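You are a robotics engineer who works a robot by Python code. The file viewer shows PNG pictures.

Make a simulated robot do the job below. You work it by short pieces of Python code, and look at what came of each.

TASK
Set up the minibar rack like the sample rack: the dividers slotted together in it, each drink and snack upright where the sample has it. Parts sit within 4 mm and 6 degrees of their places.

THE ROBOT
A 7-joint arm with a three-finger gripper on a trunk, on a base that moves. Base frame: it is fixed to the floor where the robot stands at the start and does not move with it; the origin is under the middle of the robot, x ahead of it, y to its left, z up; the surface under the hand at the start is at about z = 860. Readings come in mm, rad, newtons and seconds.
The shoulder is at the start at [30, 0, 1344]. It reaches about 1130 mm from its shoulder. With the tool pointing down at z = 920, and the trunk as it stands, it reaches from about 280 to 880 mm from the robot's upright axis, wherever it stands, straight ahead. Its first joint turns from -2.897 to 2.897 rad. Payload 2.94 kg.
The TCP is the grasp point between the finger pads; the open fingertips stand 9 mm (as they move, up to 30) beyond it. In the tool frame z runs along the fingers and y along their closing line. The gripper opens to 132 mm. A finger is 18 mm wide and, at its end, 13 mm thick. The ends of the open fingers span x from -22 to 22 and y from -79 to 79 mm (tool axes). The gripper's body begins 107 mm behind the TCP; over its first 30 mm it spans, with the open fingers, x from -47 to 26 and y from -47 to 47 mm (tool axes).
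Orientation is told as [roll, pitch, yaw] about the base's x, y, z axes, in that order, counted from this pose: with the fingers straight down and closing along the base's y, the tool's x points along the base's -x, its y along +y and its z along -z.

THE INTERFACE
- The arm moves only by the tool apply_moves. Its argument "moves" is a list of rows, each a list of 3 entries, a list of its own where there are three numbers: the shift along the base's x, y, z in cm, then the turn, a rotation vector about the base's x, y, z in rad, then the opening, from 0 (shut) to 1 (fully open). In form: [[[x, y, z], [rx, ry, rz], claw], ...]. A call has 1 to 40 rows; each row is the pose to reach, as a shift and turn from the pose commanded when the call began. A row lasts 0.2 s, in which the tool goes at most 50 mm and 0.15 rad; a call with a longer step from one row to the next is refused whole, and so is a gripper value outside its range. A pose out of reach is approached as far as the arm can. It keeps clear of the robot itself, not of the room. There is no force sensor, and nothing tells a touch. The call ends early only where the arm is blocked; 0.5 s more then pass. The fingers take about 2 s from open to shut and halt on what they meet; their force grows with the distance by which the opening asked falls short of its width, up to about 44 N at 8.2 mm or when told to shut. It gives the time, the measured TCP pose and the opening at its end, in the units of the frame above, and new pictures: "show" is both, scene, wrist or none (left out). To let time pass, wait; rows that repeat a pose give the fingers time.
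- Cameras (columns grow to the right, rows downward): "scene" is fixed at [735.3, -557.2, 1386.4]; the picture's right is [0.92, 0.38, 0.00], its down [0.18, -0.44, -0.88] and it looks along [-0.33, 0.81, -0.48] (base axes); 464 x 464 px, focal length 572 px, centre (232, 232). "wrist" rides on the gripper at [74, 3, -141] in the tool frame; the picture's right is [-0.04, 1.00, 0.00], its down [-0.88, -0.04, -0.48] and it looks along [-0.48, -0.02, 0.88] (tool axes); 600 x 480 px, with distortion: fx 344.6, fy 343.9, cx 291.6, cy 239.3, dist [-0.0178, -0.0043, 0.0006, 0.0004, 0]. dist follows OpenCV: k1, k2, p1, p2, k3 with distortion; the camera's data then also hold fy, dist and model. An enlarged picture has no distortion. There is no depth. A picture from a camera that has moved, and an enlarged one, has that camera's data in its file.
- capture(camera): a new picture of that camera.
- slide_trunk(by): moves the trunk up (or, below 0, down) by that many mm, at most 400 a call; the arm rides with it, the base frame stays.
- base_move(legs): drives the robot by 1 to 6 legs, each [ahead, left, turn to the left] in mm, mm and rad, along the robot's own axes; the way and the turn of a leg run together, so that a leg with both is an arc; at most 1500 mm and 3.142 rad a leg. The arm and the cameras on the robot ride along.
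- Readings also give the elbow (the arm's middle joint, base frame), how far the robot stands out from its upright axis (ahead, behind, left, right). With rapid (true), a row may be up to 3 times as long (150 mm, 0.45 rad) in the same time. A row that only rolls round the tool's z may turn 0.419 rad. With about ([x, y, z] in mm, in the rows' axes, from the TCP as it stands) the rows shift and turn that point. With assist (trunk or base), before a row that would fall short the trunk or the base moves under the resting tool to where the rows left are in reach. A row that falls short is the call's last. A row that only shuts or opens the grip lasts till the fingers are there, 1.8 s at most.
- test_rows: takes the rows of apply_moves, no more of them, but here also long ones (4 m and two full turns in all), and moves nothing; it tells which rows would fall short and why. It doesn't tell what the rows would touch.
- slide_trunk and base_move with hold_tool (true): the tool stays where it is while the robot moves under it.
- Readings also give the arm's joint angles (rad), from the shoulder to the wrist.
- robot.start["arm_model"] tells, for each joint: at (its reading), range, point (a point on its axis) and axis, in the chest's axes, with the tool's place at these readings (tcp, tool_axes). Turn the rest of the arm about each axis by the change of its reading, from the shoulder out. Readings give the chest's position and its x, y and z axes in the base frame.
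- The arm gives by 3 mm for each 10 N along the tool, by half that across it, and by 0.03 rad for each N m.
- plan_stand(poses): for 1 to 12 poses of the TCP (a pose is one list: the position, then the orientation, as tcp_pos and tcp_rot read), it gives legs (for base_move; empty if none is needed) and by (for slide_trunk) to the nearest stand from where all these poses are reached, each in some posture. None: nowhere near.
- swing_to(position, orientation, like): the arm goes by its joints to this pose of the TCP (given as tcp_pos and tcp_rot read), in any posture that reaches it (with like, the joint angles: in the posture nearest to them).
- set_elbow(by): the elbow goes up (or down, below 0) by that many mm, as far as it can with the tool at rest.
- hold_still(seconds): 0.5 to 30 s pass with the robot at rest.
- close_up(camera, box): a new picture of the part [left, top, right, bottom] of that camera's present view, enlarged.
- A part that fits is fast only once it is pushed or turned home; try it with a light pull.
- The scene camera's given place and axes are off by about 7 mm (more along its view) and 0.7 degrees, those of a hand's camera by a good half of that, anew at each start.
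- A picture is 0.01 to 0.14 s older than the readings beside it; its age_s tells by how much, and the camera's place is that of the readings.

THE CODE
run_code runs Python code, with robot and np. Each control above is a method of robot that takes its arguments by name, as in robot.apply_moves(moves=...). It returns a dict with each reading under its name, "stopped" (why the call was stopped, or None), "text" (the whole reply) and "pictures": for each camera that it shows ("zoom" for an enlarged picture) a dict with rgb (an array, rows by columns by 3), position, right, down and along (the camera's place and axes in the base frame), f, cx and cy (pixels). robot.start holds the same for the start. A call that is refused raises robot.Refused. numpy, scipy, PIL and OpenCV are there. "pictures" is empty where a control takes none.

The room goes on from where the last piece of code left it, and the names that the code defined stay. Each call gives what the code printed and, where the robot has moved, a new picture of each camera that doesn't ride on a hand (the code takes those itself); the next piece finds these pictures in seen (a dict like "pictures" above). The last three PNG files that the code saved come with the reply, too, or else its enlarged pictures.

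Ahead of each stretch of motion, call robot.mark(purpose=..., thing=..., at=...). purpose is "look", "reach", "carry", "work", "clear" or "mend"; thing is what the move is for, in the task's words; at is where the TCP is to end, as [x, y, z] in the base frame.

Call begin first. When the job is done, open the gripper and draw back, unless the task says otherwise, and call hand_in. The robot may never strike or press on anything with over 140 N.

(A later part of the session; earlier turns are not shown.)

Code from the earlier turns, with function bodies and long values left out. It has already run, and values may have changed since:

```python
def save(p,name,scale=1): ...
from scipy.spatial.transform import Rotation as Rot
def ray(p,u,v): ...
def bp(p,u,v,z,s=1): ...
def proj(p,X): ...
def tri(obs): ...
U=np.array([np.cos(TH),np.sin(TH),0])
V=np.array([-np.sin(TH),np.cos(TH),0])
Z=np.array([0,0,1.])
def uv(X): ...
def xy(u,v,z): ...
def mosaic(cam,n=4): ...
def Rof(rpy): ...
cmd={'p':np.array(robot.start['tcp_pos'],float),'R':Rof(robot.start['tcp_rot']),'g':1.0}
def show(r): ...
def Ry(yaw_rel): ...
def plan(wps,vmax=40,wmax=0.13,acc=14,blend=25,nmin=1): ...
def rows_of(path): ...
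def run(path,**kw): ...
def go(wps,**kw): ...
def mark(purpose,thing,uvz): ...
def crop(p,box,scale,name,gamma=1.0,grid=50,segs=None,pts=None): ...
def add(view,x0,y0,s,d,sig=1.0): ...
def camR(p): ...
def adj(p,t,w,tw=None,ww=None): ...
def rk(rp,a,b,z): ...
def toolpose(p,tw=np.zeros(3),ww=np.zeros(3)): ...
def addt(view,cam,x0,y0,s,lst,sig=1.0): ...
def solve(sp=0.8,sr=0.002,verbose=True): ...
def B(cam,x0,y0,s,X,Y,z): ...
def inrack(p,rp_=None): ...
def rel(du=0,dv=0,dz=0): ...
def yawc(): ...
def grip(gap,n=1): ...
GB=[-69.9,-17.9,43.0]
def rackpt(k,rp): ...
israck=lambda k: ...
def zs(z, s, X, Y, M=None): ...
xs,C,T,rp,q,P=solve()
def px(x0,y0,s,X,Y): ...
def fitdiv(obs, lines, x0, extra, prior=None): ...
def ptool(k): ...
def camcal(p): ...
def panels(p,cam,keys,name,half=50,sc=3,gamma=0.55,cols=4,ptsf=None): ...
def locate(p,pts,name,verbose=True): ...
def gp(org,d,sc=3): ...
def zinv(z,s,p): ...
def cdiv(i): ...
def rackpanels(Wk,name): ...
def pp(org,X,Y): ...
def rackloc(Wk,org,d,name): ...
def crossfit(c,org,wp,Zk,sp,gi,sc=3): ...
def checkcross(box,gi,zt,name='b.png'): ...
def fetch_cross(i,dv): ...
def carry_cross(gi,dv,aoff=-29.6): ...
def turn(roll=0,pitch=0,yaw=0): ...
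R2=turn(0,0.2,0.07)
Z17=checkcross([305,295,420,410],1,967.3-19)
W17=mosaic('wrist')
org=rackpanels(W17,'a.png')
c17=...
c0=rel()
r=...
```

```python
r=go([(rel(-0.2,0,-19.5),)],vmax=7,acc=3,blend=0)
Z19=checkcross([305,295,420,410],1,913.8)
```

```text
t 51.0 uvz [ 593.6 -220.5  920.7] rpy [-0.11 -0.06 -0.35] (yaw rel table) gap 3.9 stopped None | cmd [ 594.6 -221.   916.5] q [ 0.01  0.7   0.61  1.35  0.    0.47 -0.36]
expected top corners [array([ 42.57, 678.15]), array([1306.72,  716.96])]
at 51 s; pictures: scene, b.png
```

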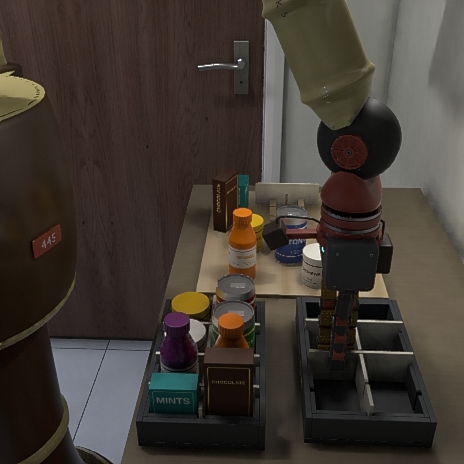

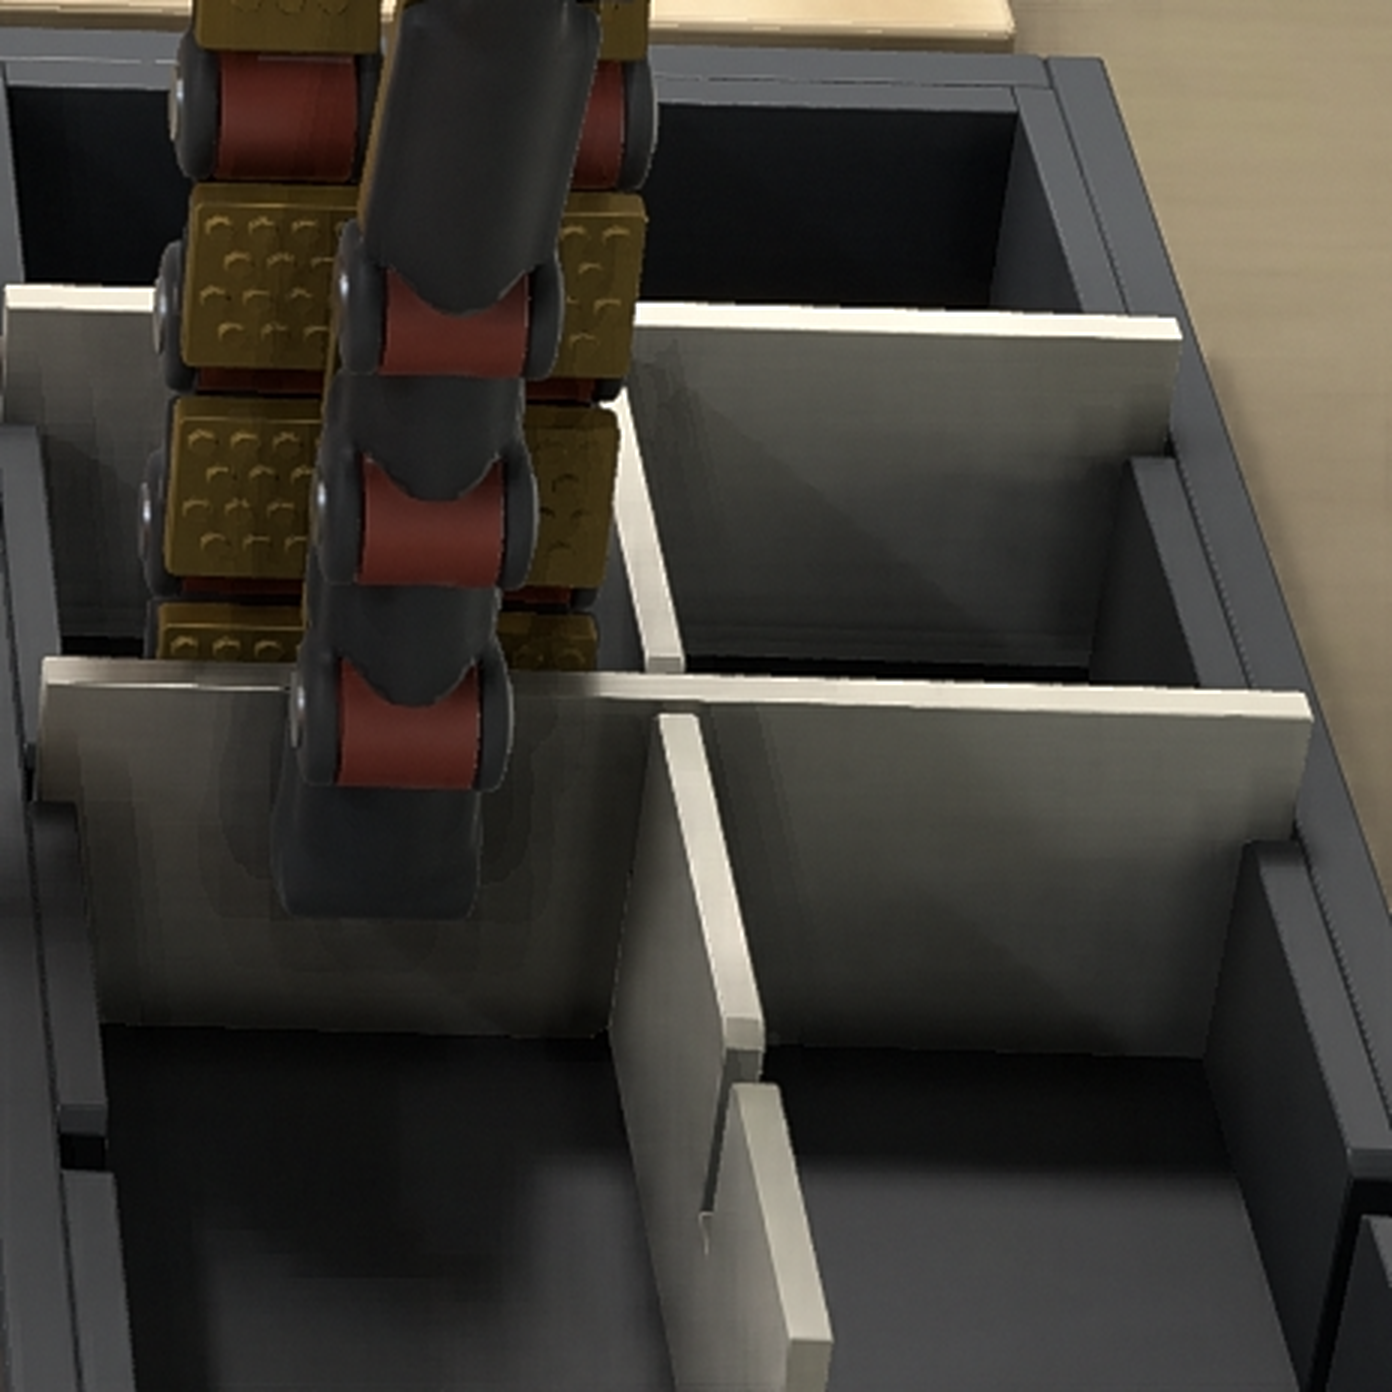

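```python
W20=fetch_cross(3,-2.3)
```

```text
t 52.0 uvz [ 592.4 -222.2  921.9] rpy [-0.11  0.06 -0.52] (yaw rel table) gap 20.1 stopped None | cmd [ 594.6 -221.   918. ] q [ 0.01  0.69  0.61  1.36  0.    0.47 -0.35]
t 56.6 uvz [523.6 282.5 919.4] rpy [ 0.   -0.11 -1.04] (yaw rel table) gap 18.6 stopped None | cmd [524.9 282.5 917.5] q [-0.88  0.64  0.66  1.42  0.    0.41  0.55]
at 57 s; pictures: scene, w.png
```

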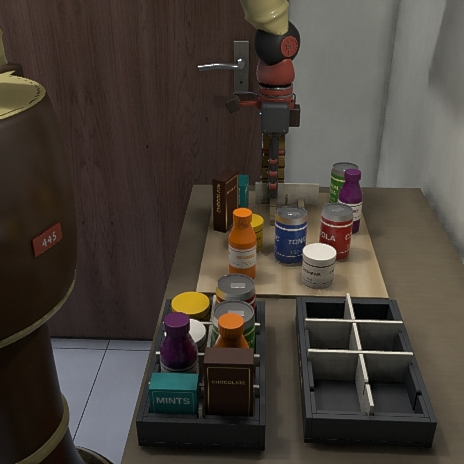

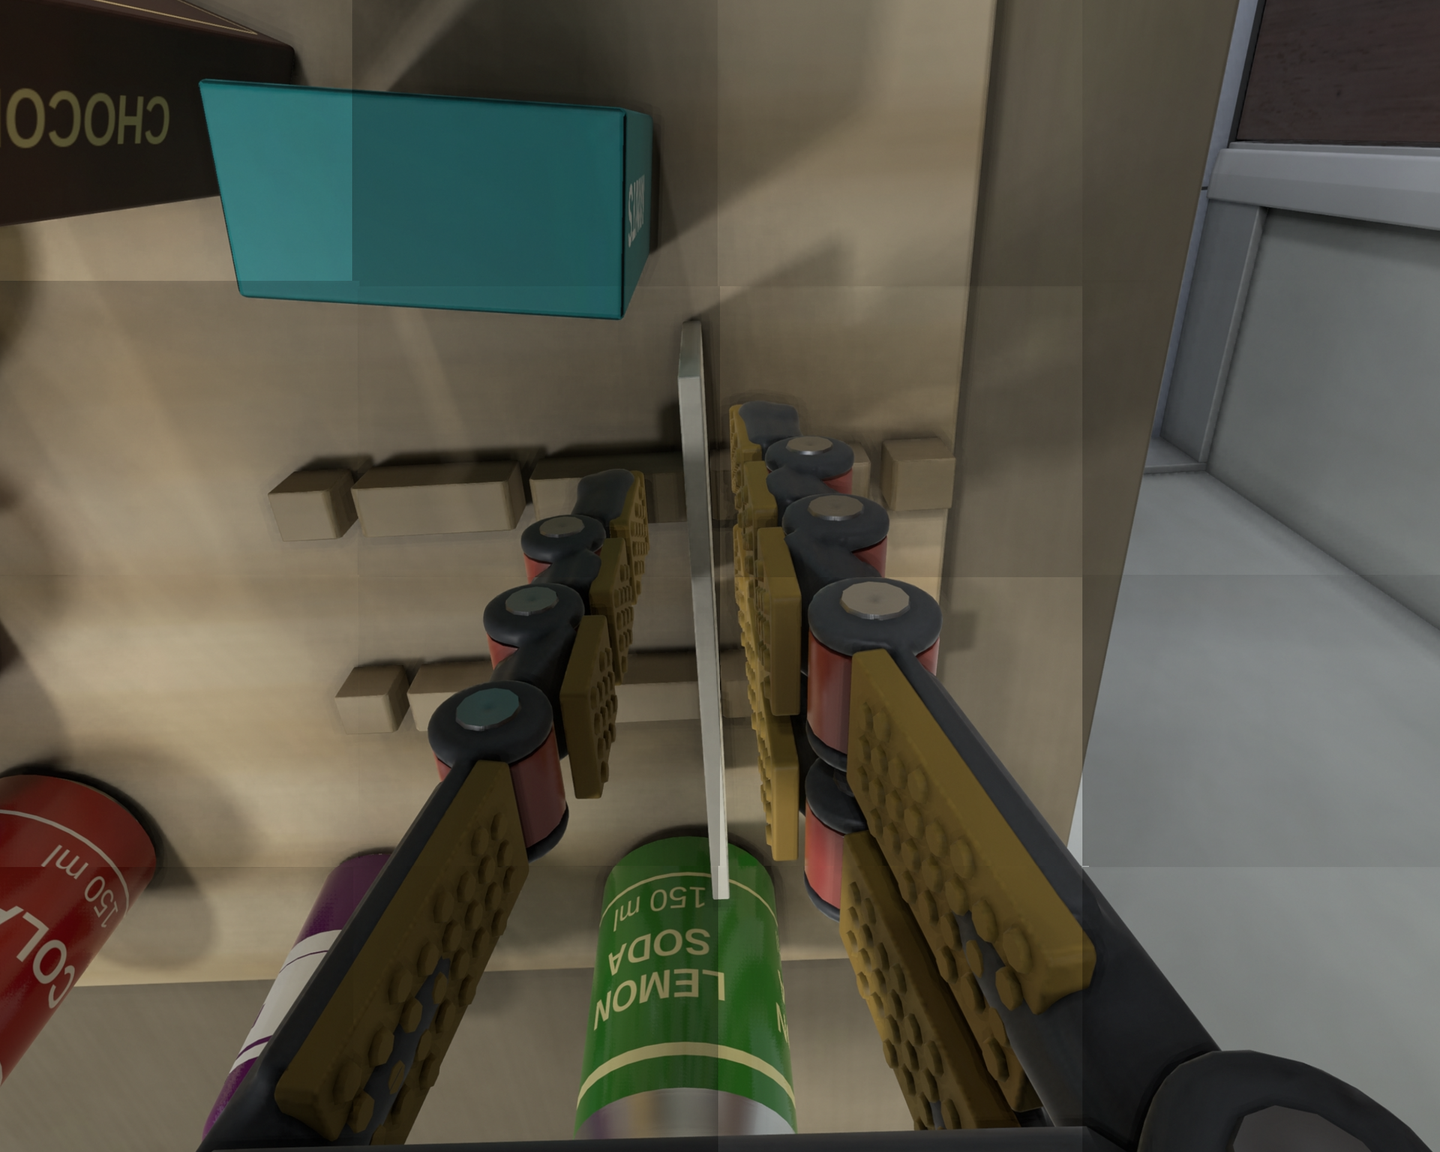

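```python
def carry_cross(gi,dv,aoff=-29.7):
    R2=turn(0,0,0.2)
    r=run([(cmd['p']+dv*V,R2,10/132.)]+[(cmd['p']+dv*V,R2,0.)]*2)
    assert 2<r['finger_gap']<6
    t=uv(rk(rp,aoff,GB[gi],0))+[1.7,0.2,0]; ry=np.degrees(rp[2])+0.1
    mark('carry','cross divider',(t[0],t[1],921))
    r=go([(rel(0,0,50),),(rel(4,-8,115),),((t[0],t[1]+25,1032),ry),((t[0],t[1],1005),ry),((t[0],t[1],968.5),ry)],vmax=42,acc=9,blend=25)
    Wk=mosaic('wrist'); Wk['r']=r; return Wk
W21=carry_cross(0,2.0)
Z21=robot.close_up(camera='scene',box=[305,320,430,445])['pictures']['zoom']; save(Z21,'b.png',3)
org=rackpanels(W21,'a.png')
```

```text
t 58.1 uvz [522.6 285.  918.1] rpy [-0.06  0.11 -0.52] (yaw rel table) gap 3.9 stopped None | cmd [524.9 284.5 917.5] q [-0.89  0.65  0.66  1.41 -0.    0.42  0.55]
t 62.8 uvz [ 594.3 -271.7  969.2] rpy [ 0.    0.   -0.52] (yaw rel table) gap 3.9 stopped None | cmd [ 594.  -272.9  968.5] q [ 0.08  0.65  0.59  1.34  0.    0.56 -0.43]
[(797, 437), (2331, 355), (901, 1148), (2070, 1099), (1055, 510), (1105, 1385)]
at 63 s; pictures: scene, b.png, a.png
```

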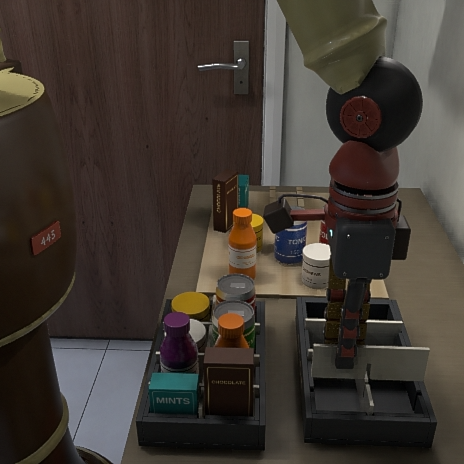

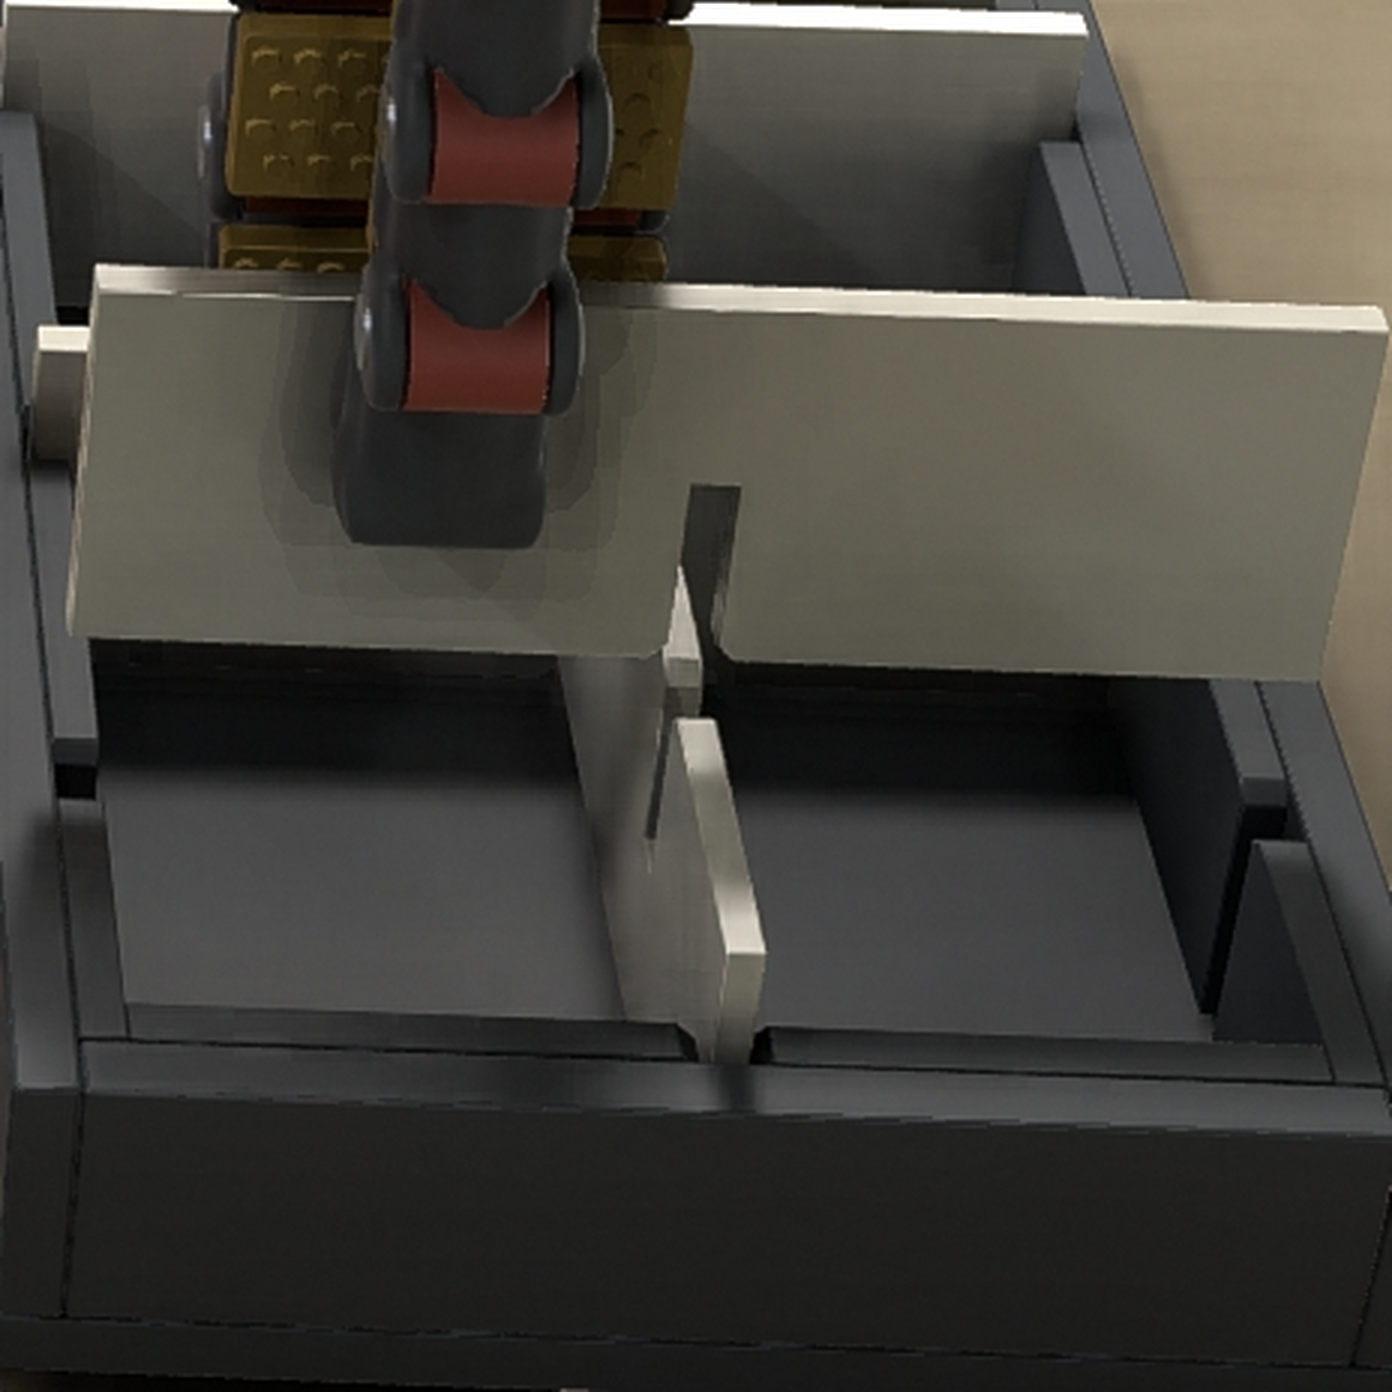

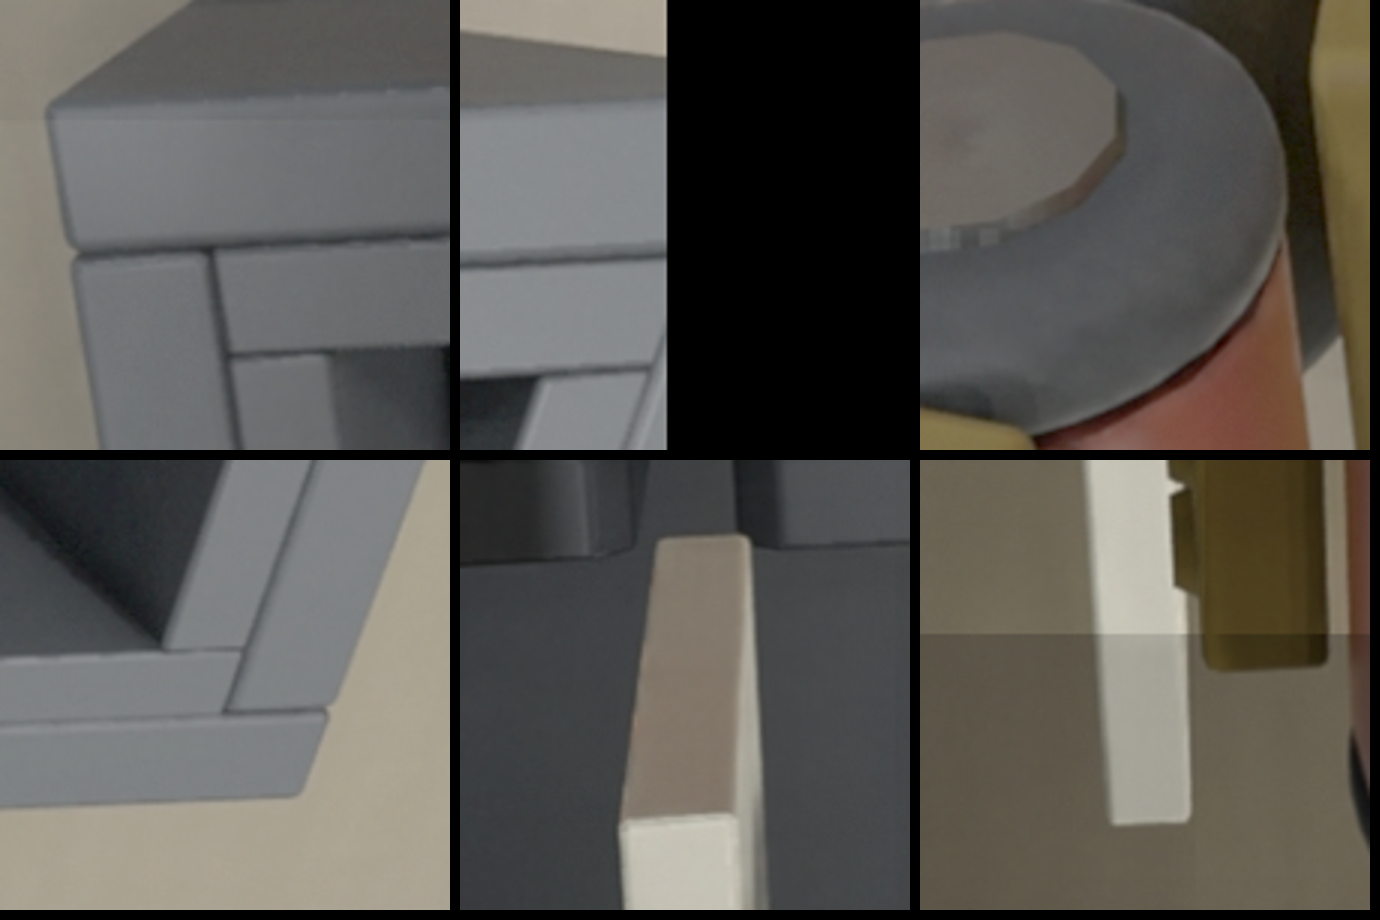

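```python
c21=rackloc(W21,org,dict(O_an=(46,104),M_an=(212,247),I_an=(328,351),I_af=(541,376),O_bf=(299,797),M_bf=(228,712),I_bf=(164,651),Ga1nt=(590,556),Ga1ft=(781,549)),'W21')
x=crossfit(c21,org,[(702,536),(677,817),(1151,824)],Z21,[(100,292),(1389,333),(77,636),(1319,681)],0)
print('long divider slot',[inrack(uv(bp(C['S'],*zs(Z21,3,*a),913.3))) for a in [(684,658),(697,719)]])
```

```text
corr [-1.    0.52 -1.06 -1.83 -1.22  1.03] rms 1.0025233083749512 max 2.057687504566047
W21 tool [ 593.   -271.63  969.49] [-0.08  0.09 -0.51] in rack [-29.01 -68.44 969.49]
res [ 0.3  1.7 -0.2 -0.2 -0.5 -1.3  0.  -0.8  1.  -1.  -2.3  0.9  0.3 -0.3]
pos [ -0.02 -68.62 964.06] [0.09 0.08 0.14] rot mrad [-1.78 -0.55 -2.37] [3.29 1.61 1.25] extra [63.29 45.81] [0.08 0.24]
bottom centre a,b-err,z [  0.     1.2  918.25]
long divider slot [array([  0.44, -65.26, 913.3 ]), array([  0.43, -74.12, 913.3 ])]
at 63 s; pictures: none, as the robot has not moved
```

```python
R2=turn(0,0,0.1)
r=go([(rel(-0.15,-1.3,-3),R2),(rel(-0.15,-1.3,-16),R2)],vmax=7,acc=3,blend=0)
Z22=checkcross([305,320,430,445],0,964.06-16)
W22=mosaic('wrist'); W22['r']=r; org=rackpanels(W22,'a.png')
```

```text
t 64.0 uvz [ 592.2 -272.   954.9] rpy [ 0.    0.   -0.52] (yaw rel table) gap 3.9 stopped None | cmd [ 593.8 -274.2  952.5] q [ 0.09  0.68  0.59  1.32  0.    0.54 -0.43]
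expected top corners [array([ 91.32, 423.59]), array([1368.37,  463.56])]
[(785, 467), (2427, 380), (898, 1208), (2129, 1157), (1055, 510), (1105, 1385)]
at 64 s; pictures: scene, b.png, a.png
```

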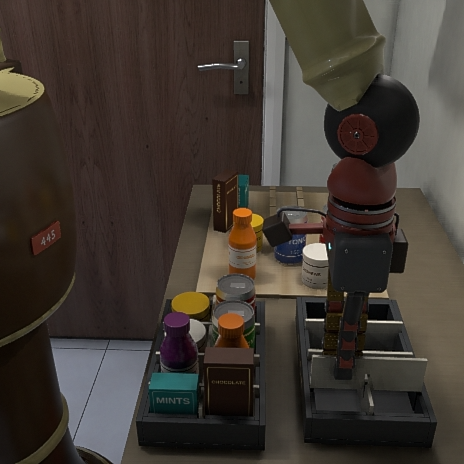

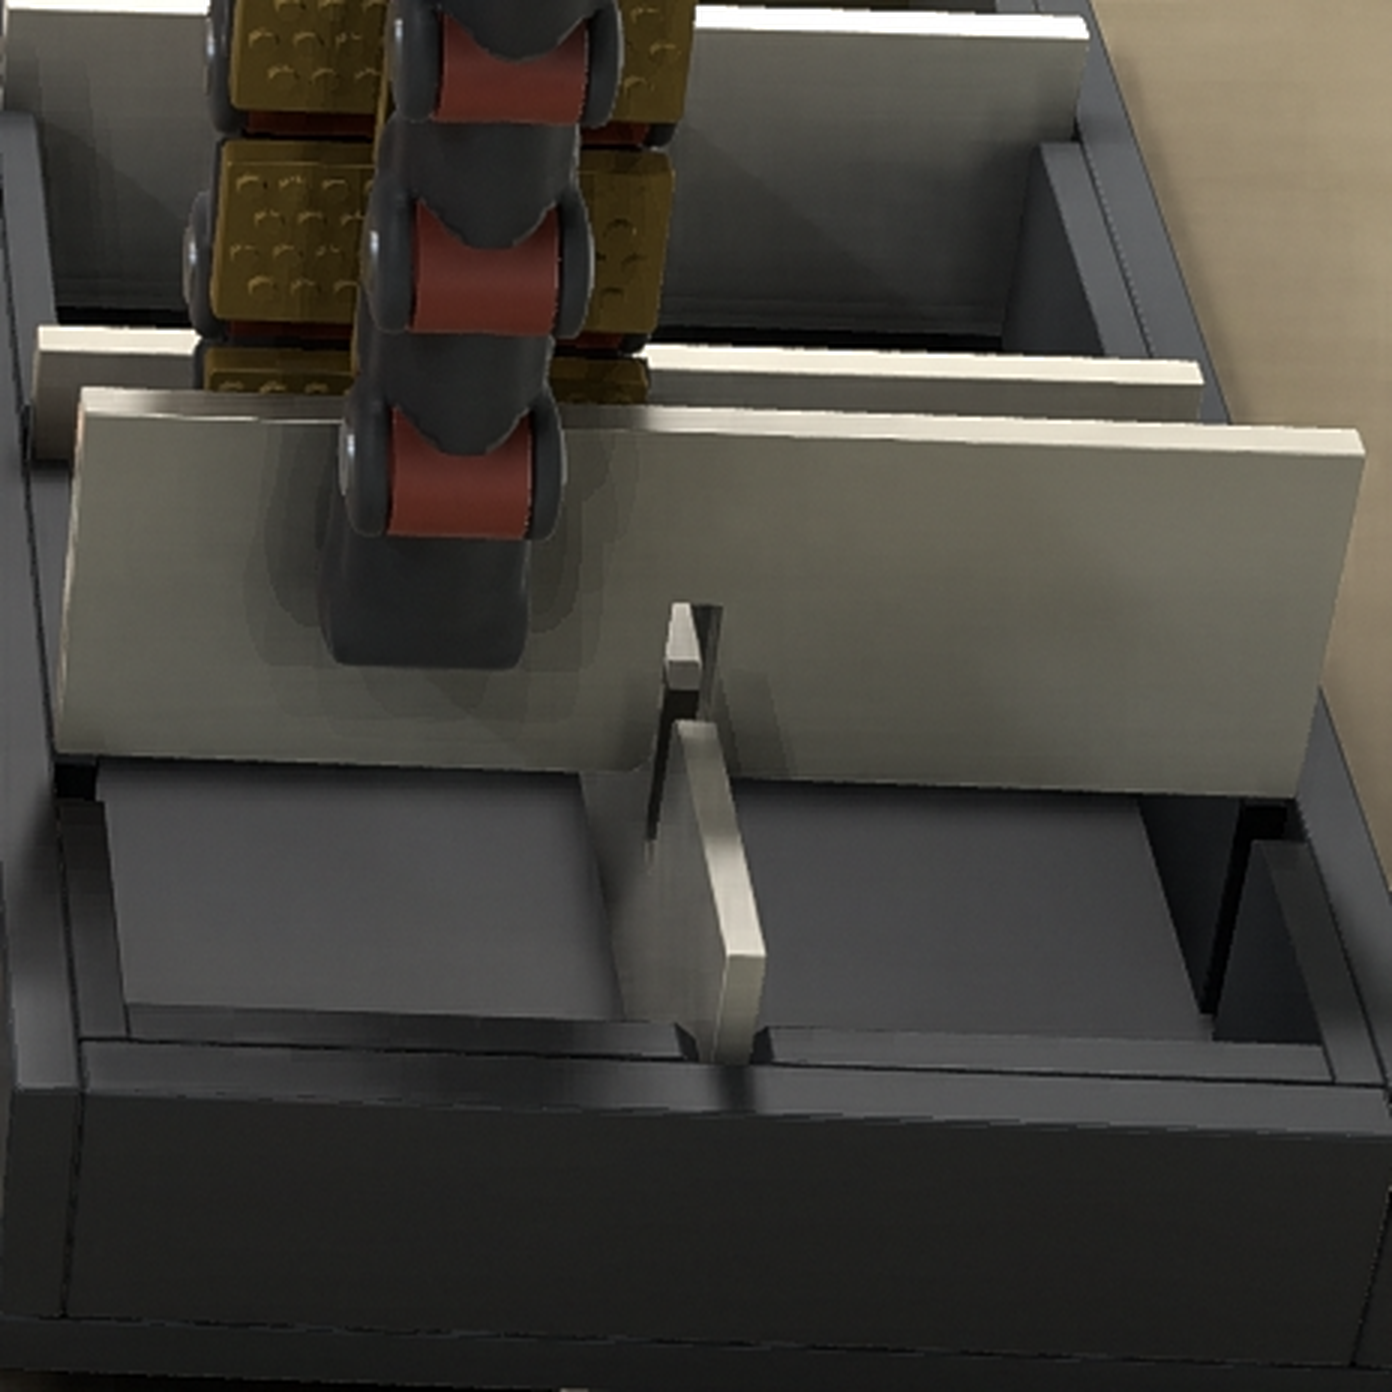

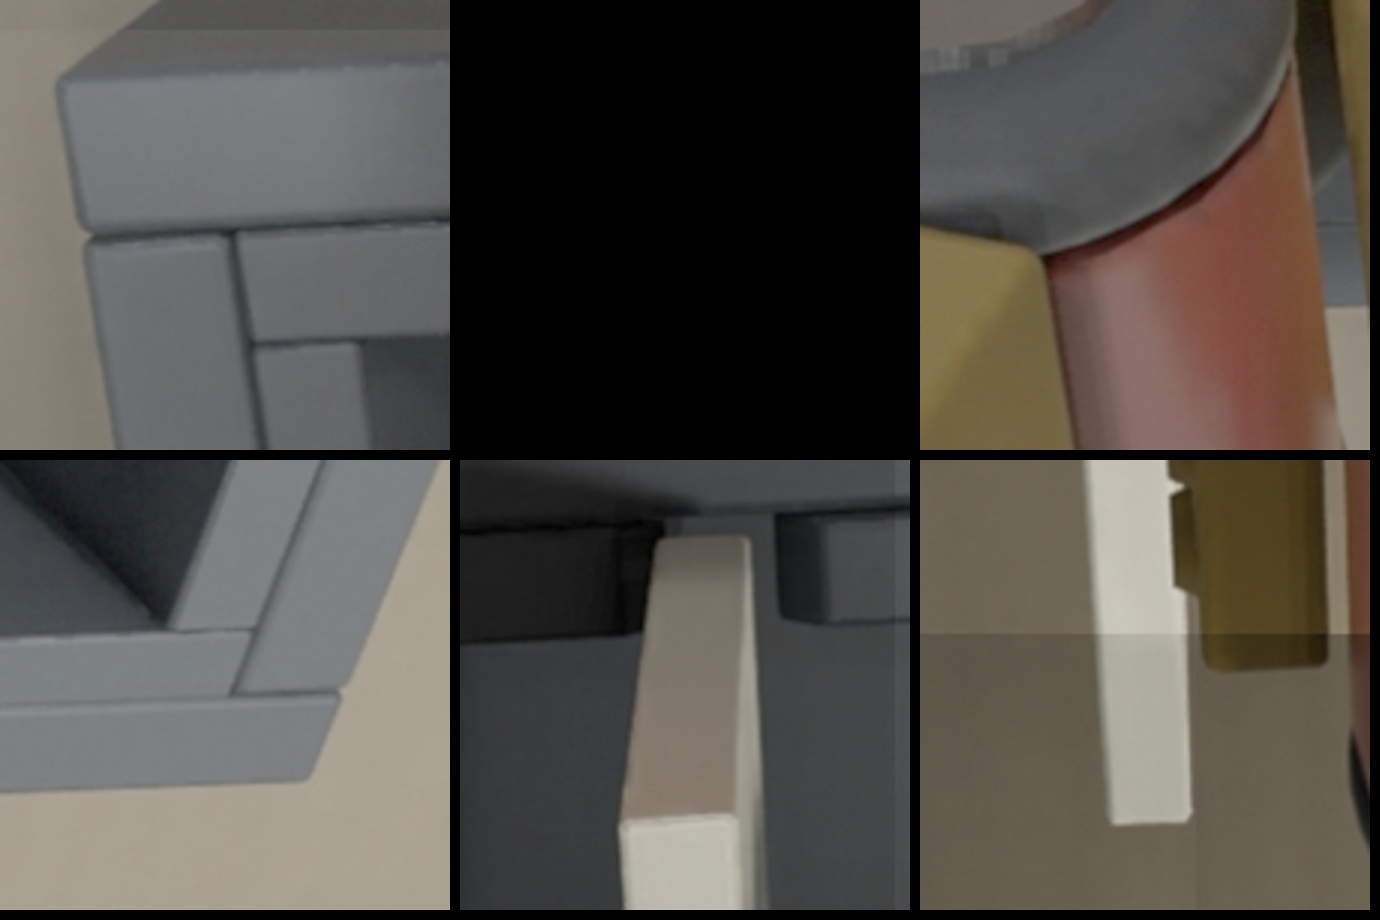

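```python
c22=rackloc(W22,org,dict(O_an=(56,77),M_an=(233,230),I_an=(360,341),O_bf=(309,780),M_bf=(233,695),I_bf=(168,630),Ga1nt=(620,635),Ga1ft=(831,624)),'W22')
x=crossfit(c22,org,[(702,536),(677,817),(1151,824)],Z22,[(87,415),(1364,456),(65,753),(1296,798)],0)
```

```text
corr [-0.02 -0.23 -0.11 -1.21  0.27  1.  ] rms 0.9545932075673186 max 2.9815641954737657
W22 tool [ 592.41 -273.76  955.45] [ 0.01  0.15 -0.53] in rack [-29.58 -70.57 955.45]
res [ 0.3  2.  -0.2 -0.4 -0.4 -1.2 -0.  -0.8  1.1 -0.9 -2.4  0.8  0.  -0.2]
pos [ -0.68 -70.75 950.04] [0.09 0.08 0.14] rot mrad [-0.34 -1.24 -2.47] [3.28 1.63 1.25] extra [63.21 45.96] [0.08 0.24]
bottom centre a,b-err,z [ -0.63  -0.87 904.08]
at 64 s; pictures: none, as the robot has not moved
```

```python
c0=rel()
r=run([(xy(*(c0+d)),cmd['R'],0.) for d in [(0.7,0.8,-0.5),(0.7,0.8,-2),(0.7,0.8,-5),(0.7,0.8,-9),(0.7,0.8,-14),(0.7,0.8,-18)]])
Z23=checkcross([305,320,430,445],0,950.04-18)
```

```text
t 65.6 uvz [ 593.7 -272.2  936.8] rpy [ 0.   -0.11 -0.58] (yaw rel table) gap 3.9 stopped None | cmd [ 594.5 -273.4  934.5] q [ 0.09  0.71  0.6   1.31  0.    0.52 -0.43]
expected top corners [array([ 81.57, 544.71]), array([1343.2,  585.4])]
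at 66 s; pictures: scene, b.png
```

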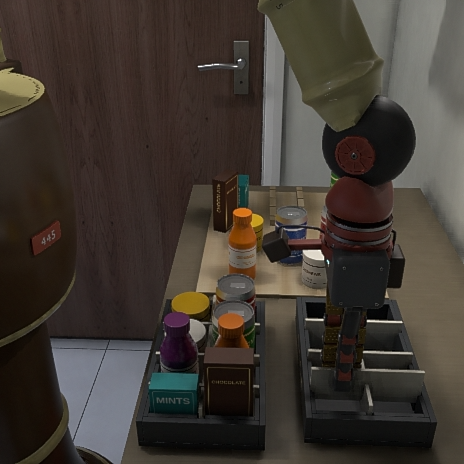

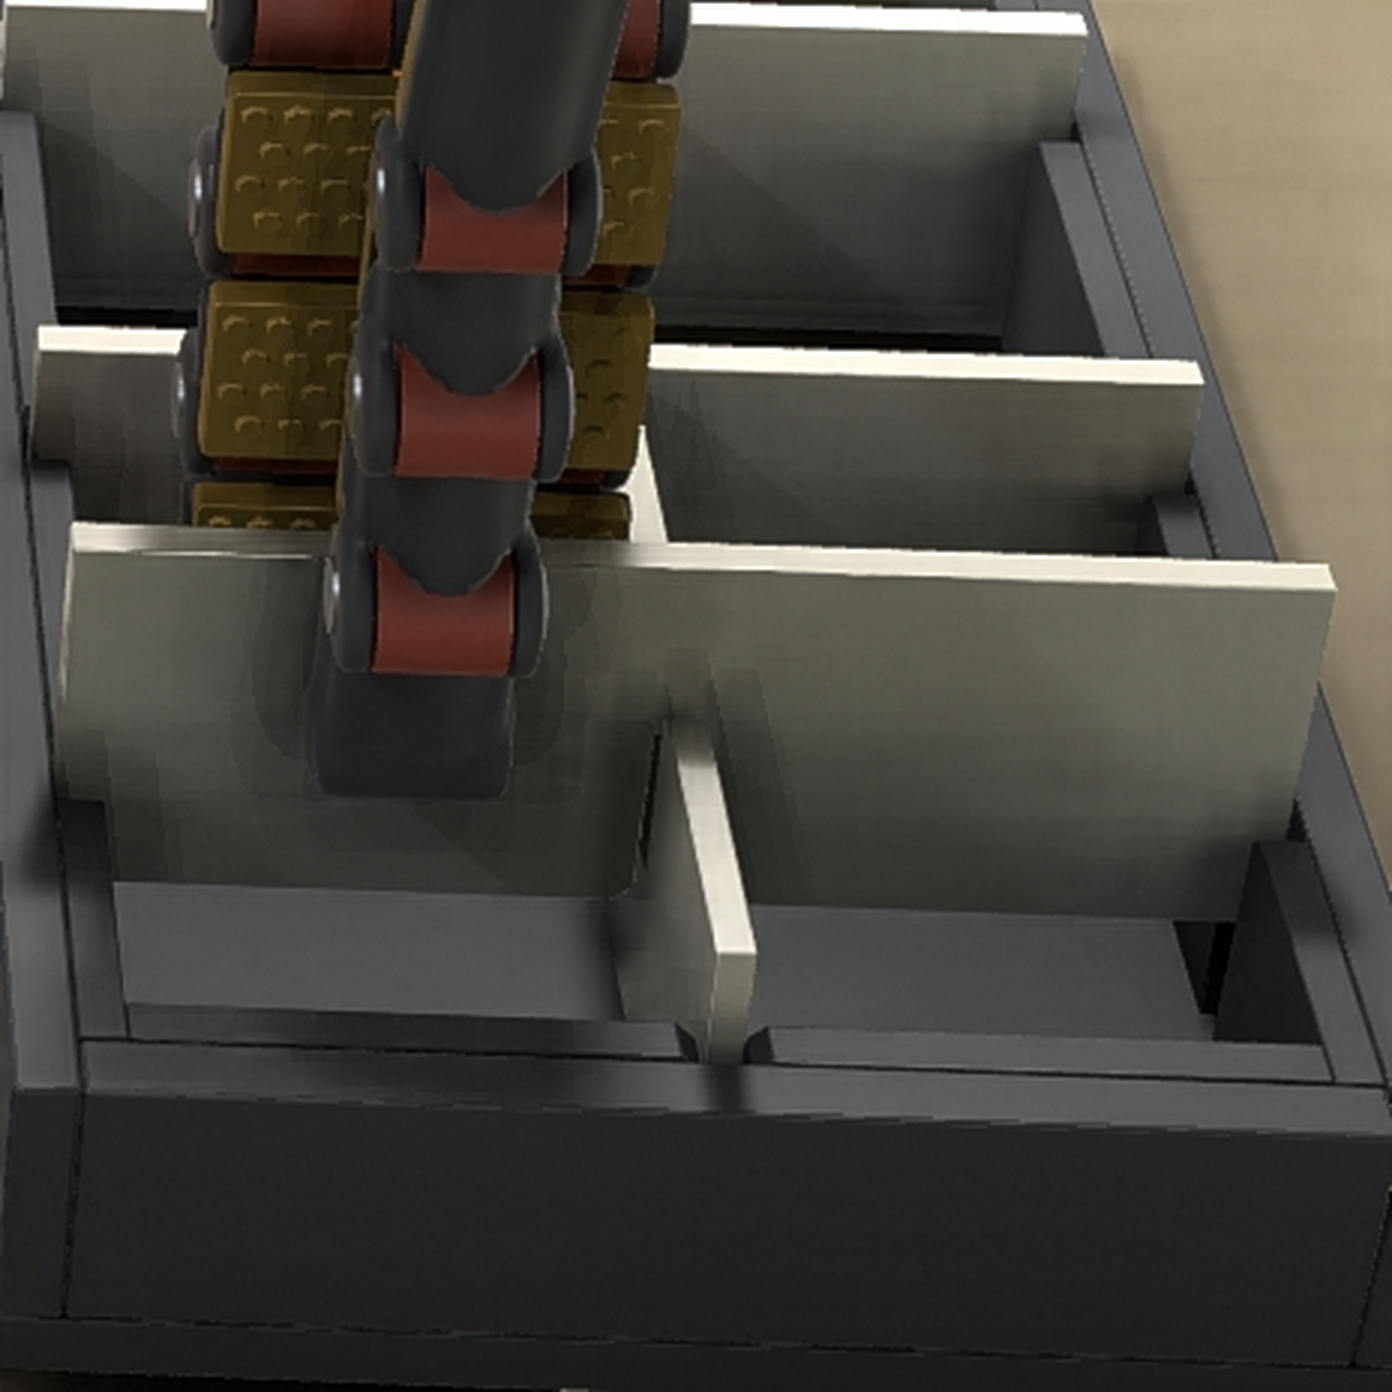

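```python
r=go([(rel(0.4,0,-19.8),)],vmax=7,acc=3,blend=0)
Z24=checkcross([305,320,430,445],0,913.8)
S24=mosaic('scene')
crop(S24,(830,630,1480,1180),2.1,'a.png',0.8)
crop(S24,(530,1080,1100,1800),1.9,'c.png',0.7)
```

```text
t 66.7 uvz [ 593.  -269.7  919.1] rpy [ 0.06  0.06 -0.4 ] (yaw rel table) gap 3.9 stopped None | cmd [ 594.9 -273.4  914.7] q [ 0.09  0.74  0.6   1.28  0.    0.5  -0.43]
expected top corners [array([ 70.74, 679.17]), array([1315.26,  720.61])]
at 67 s; pictures: scene, b.png, a.png, c.png
```

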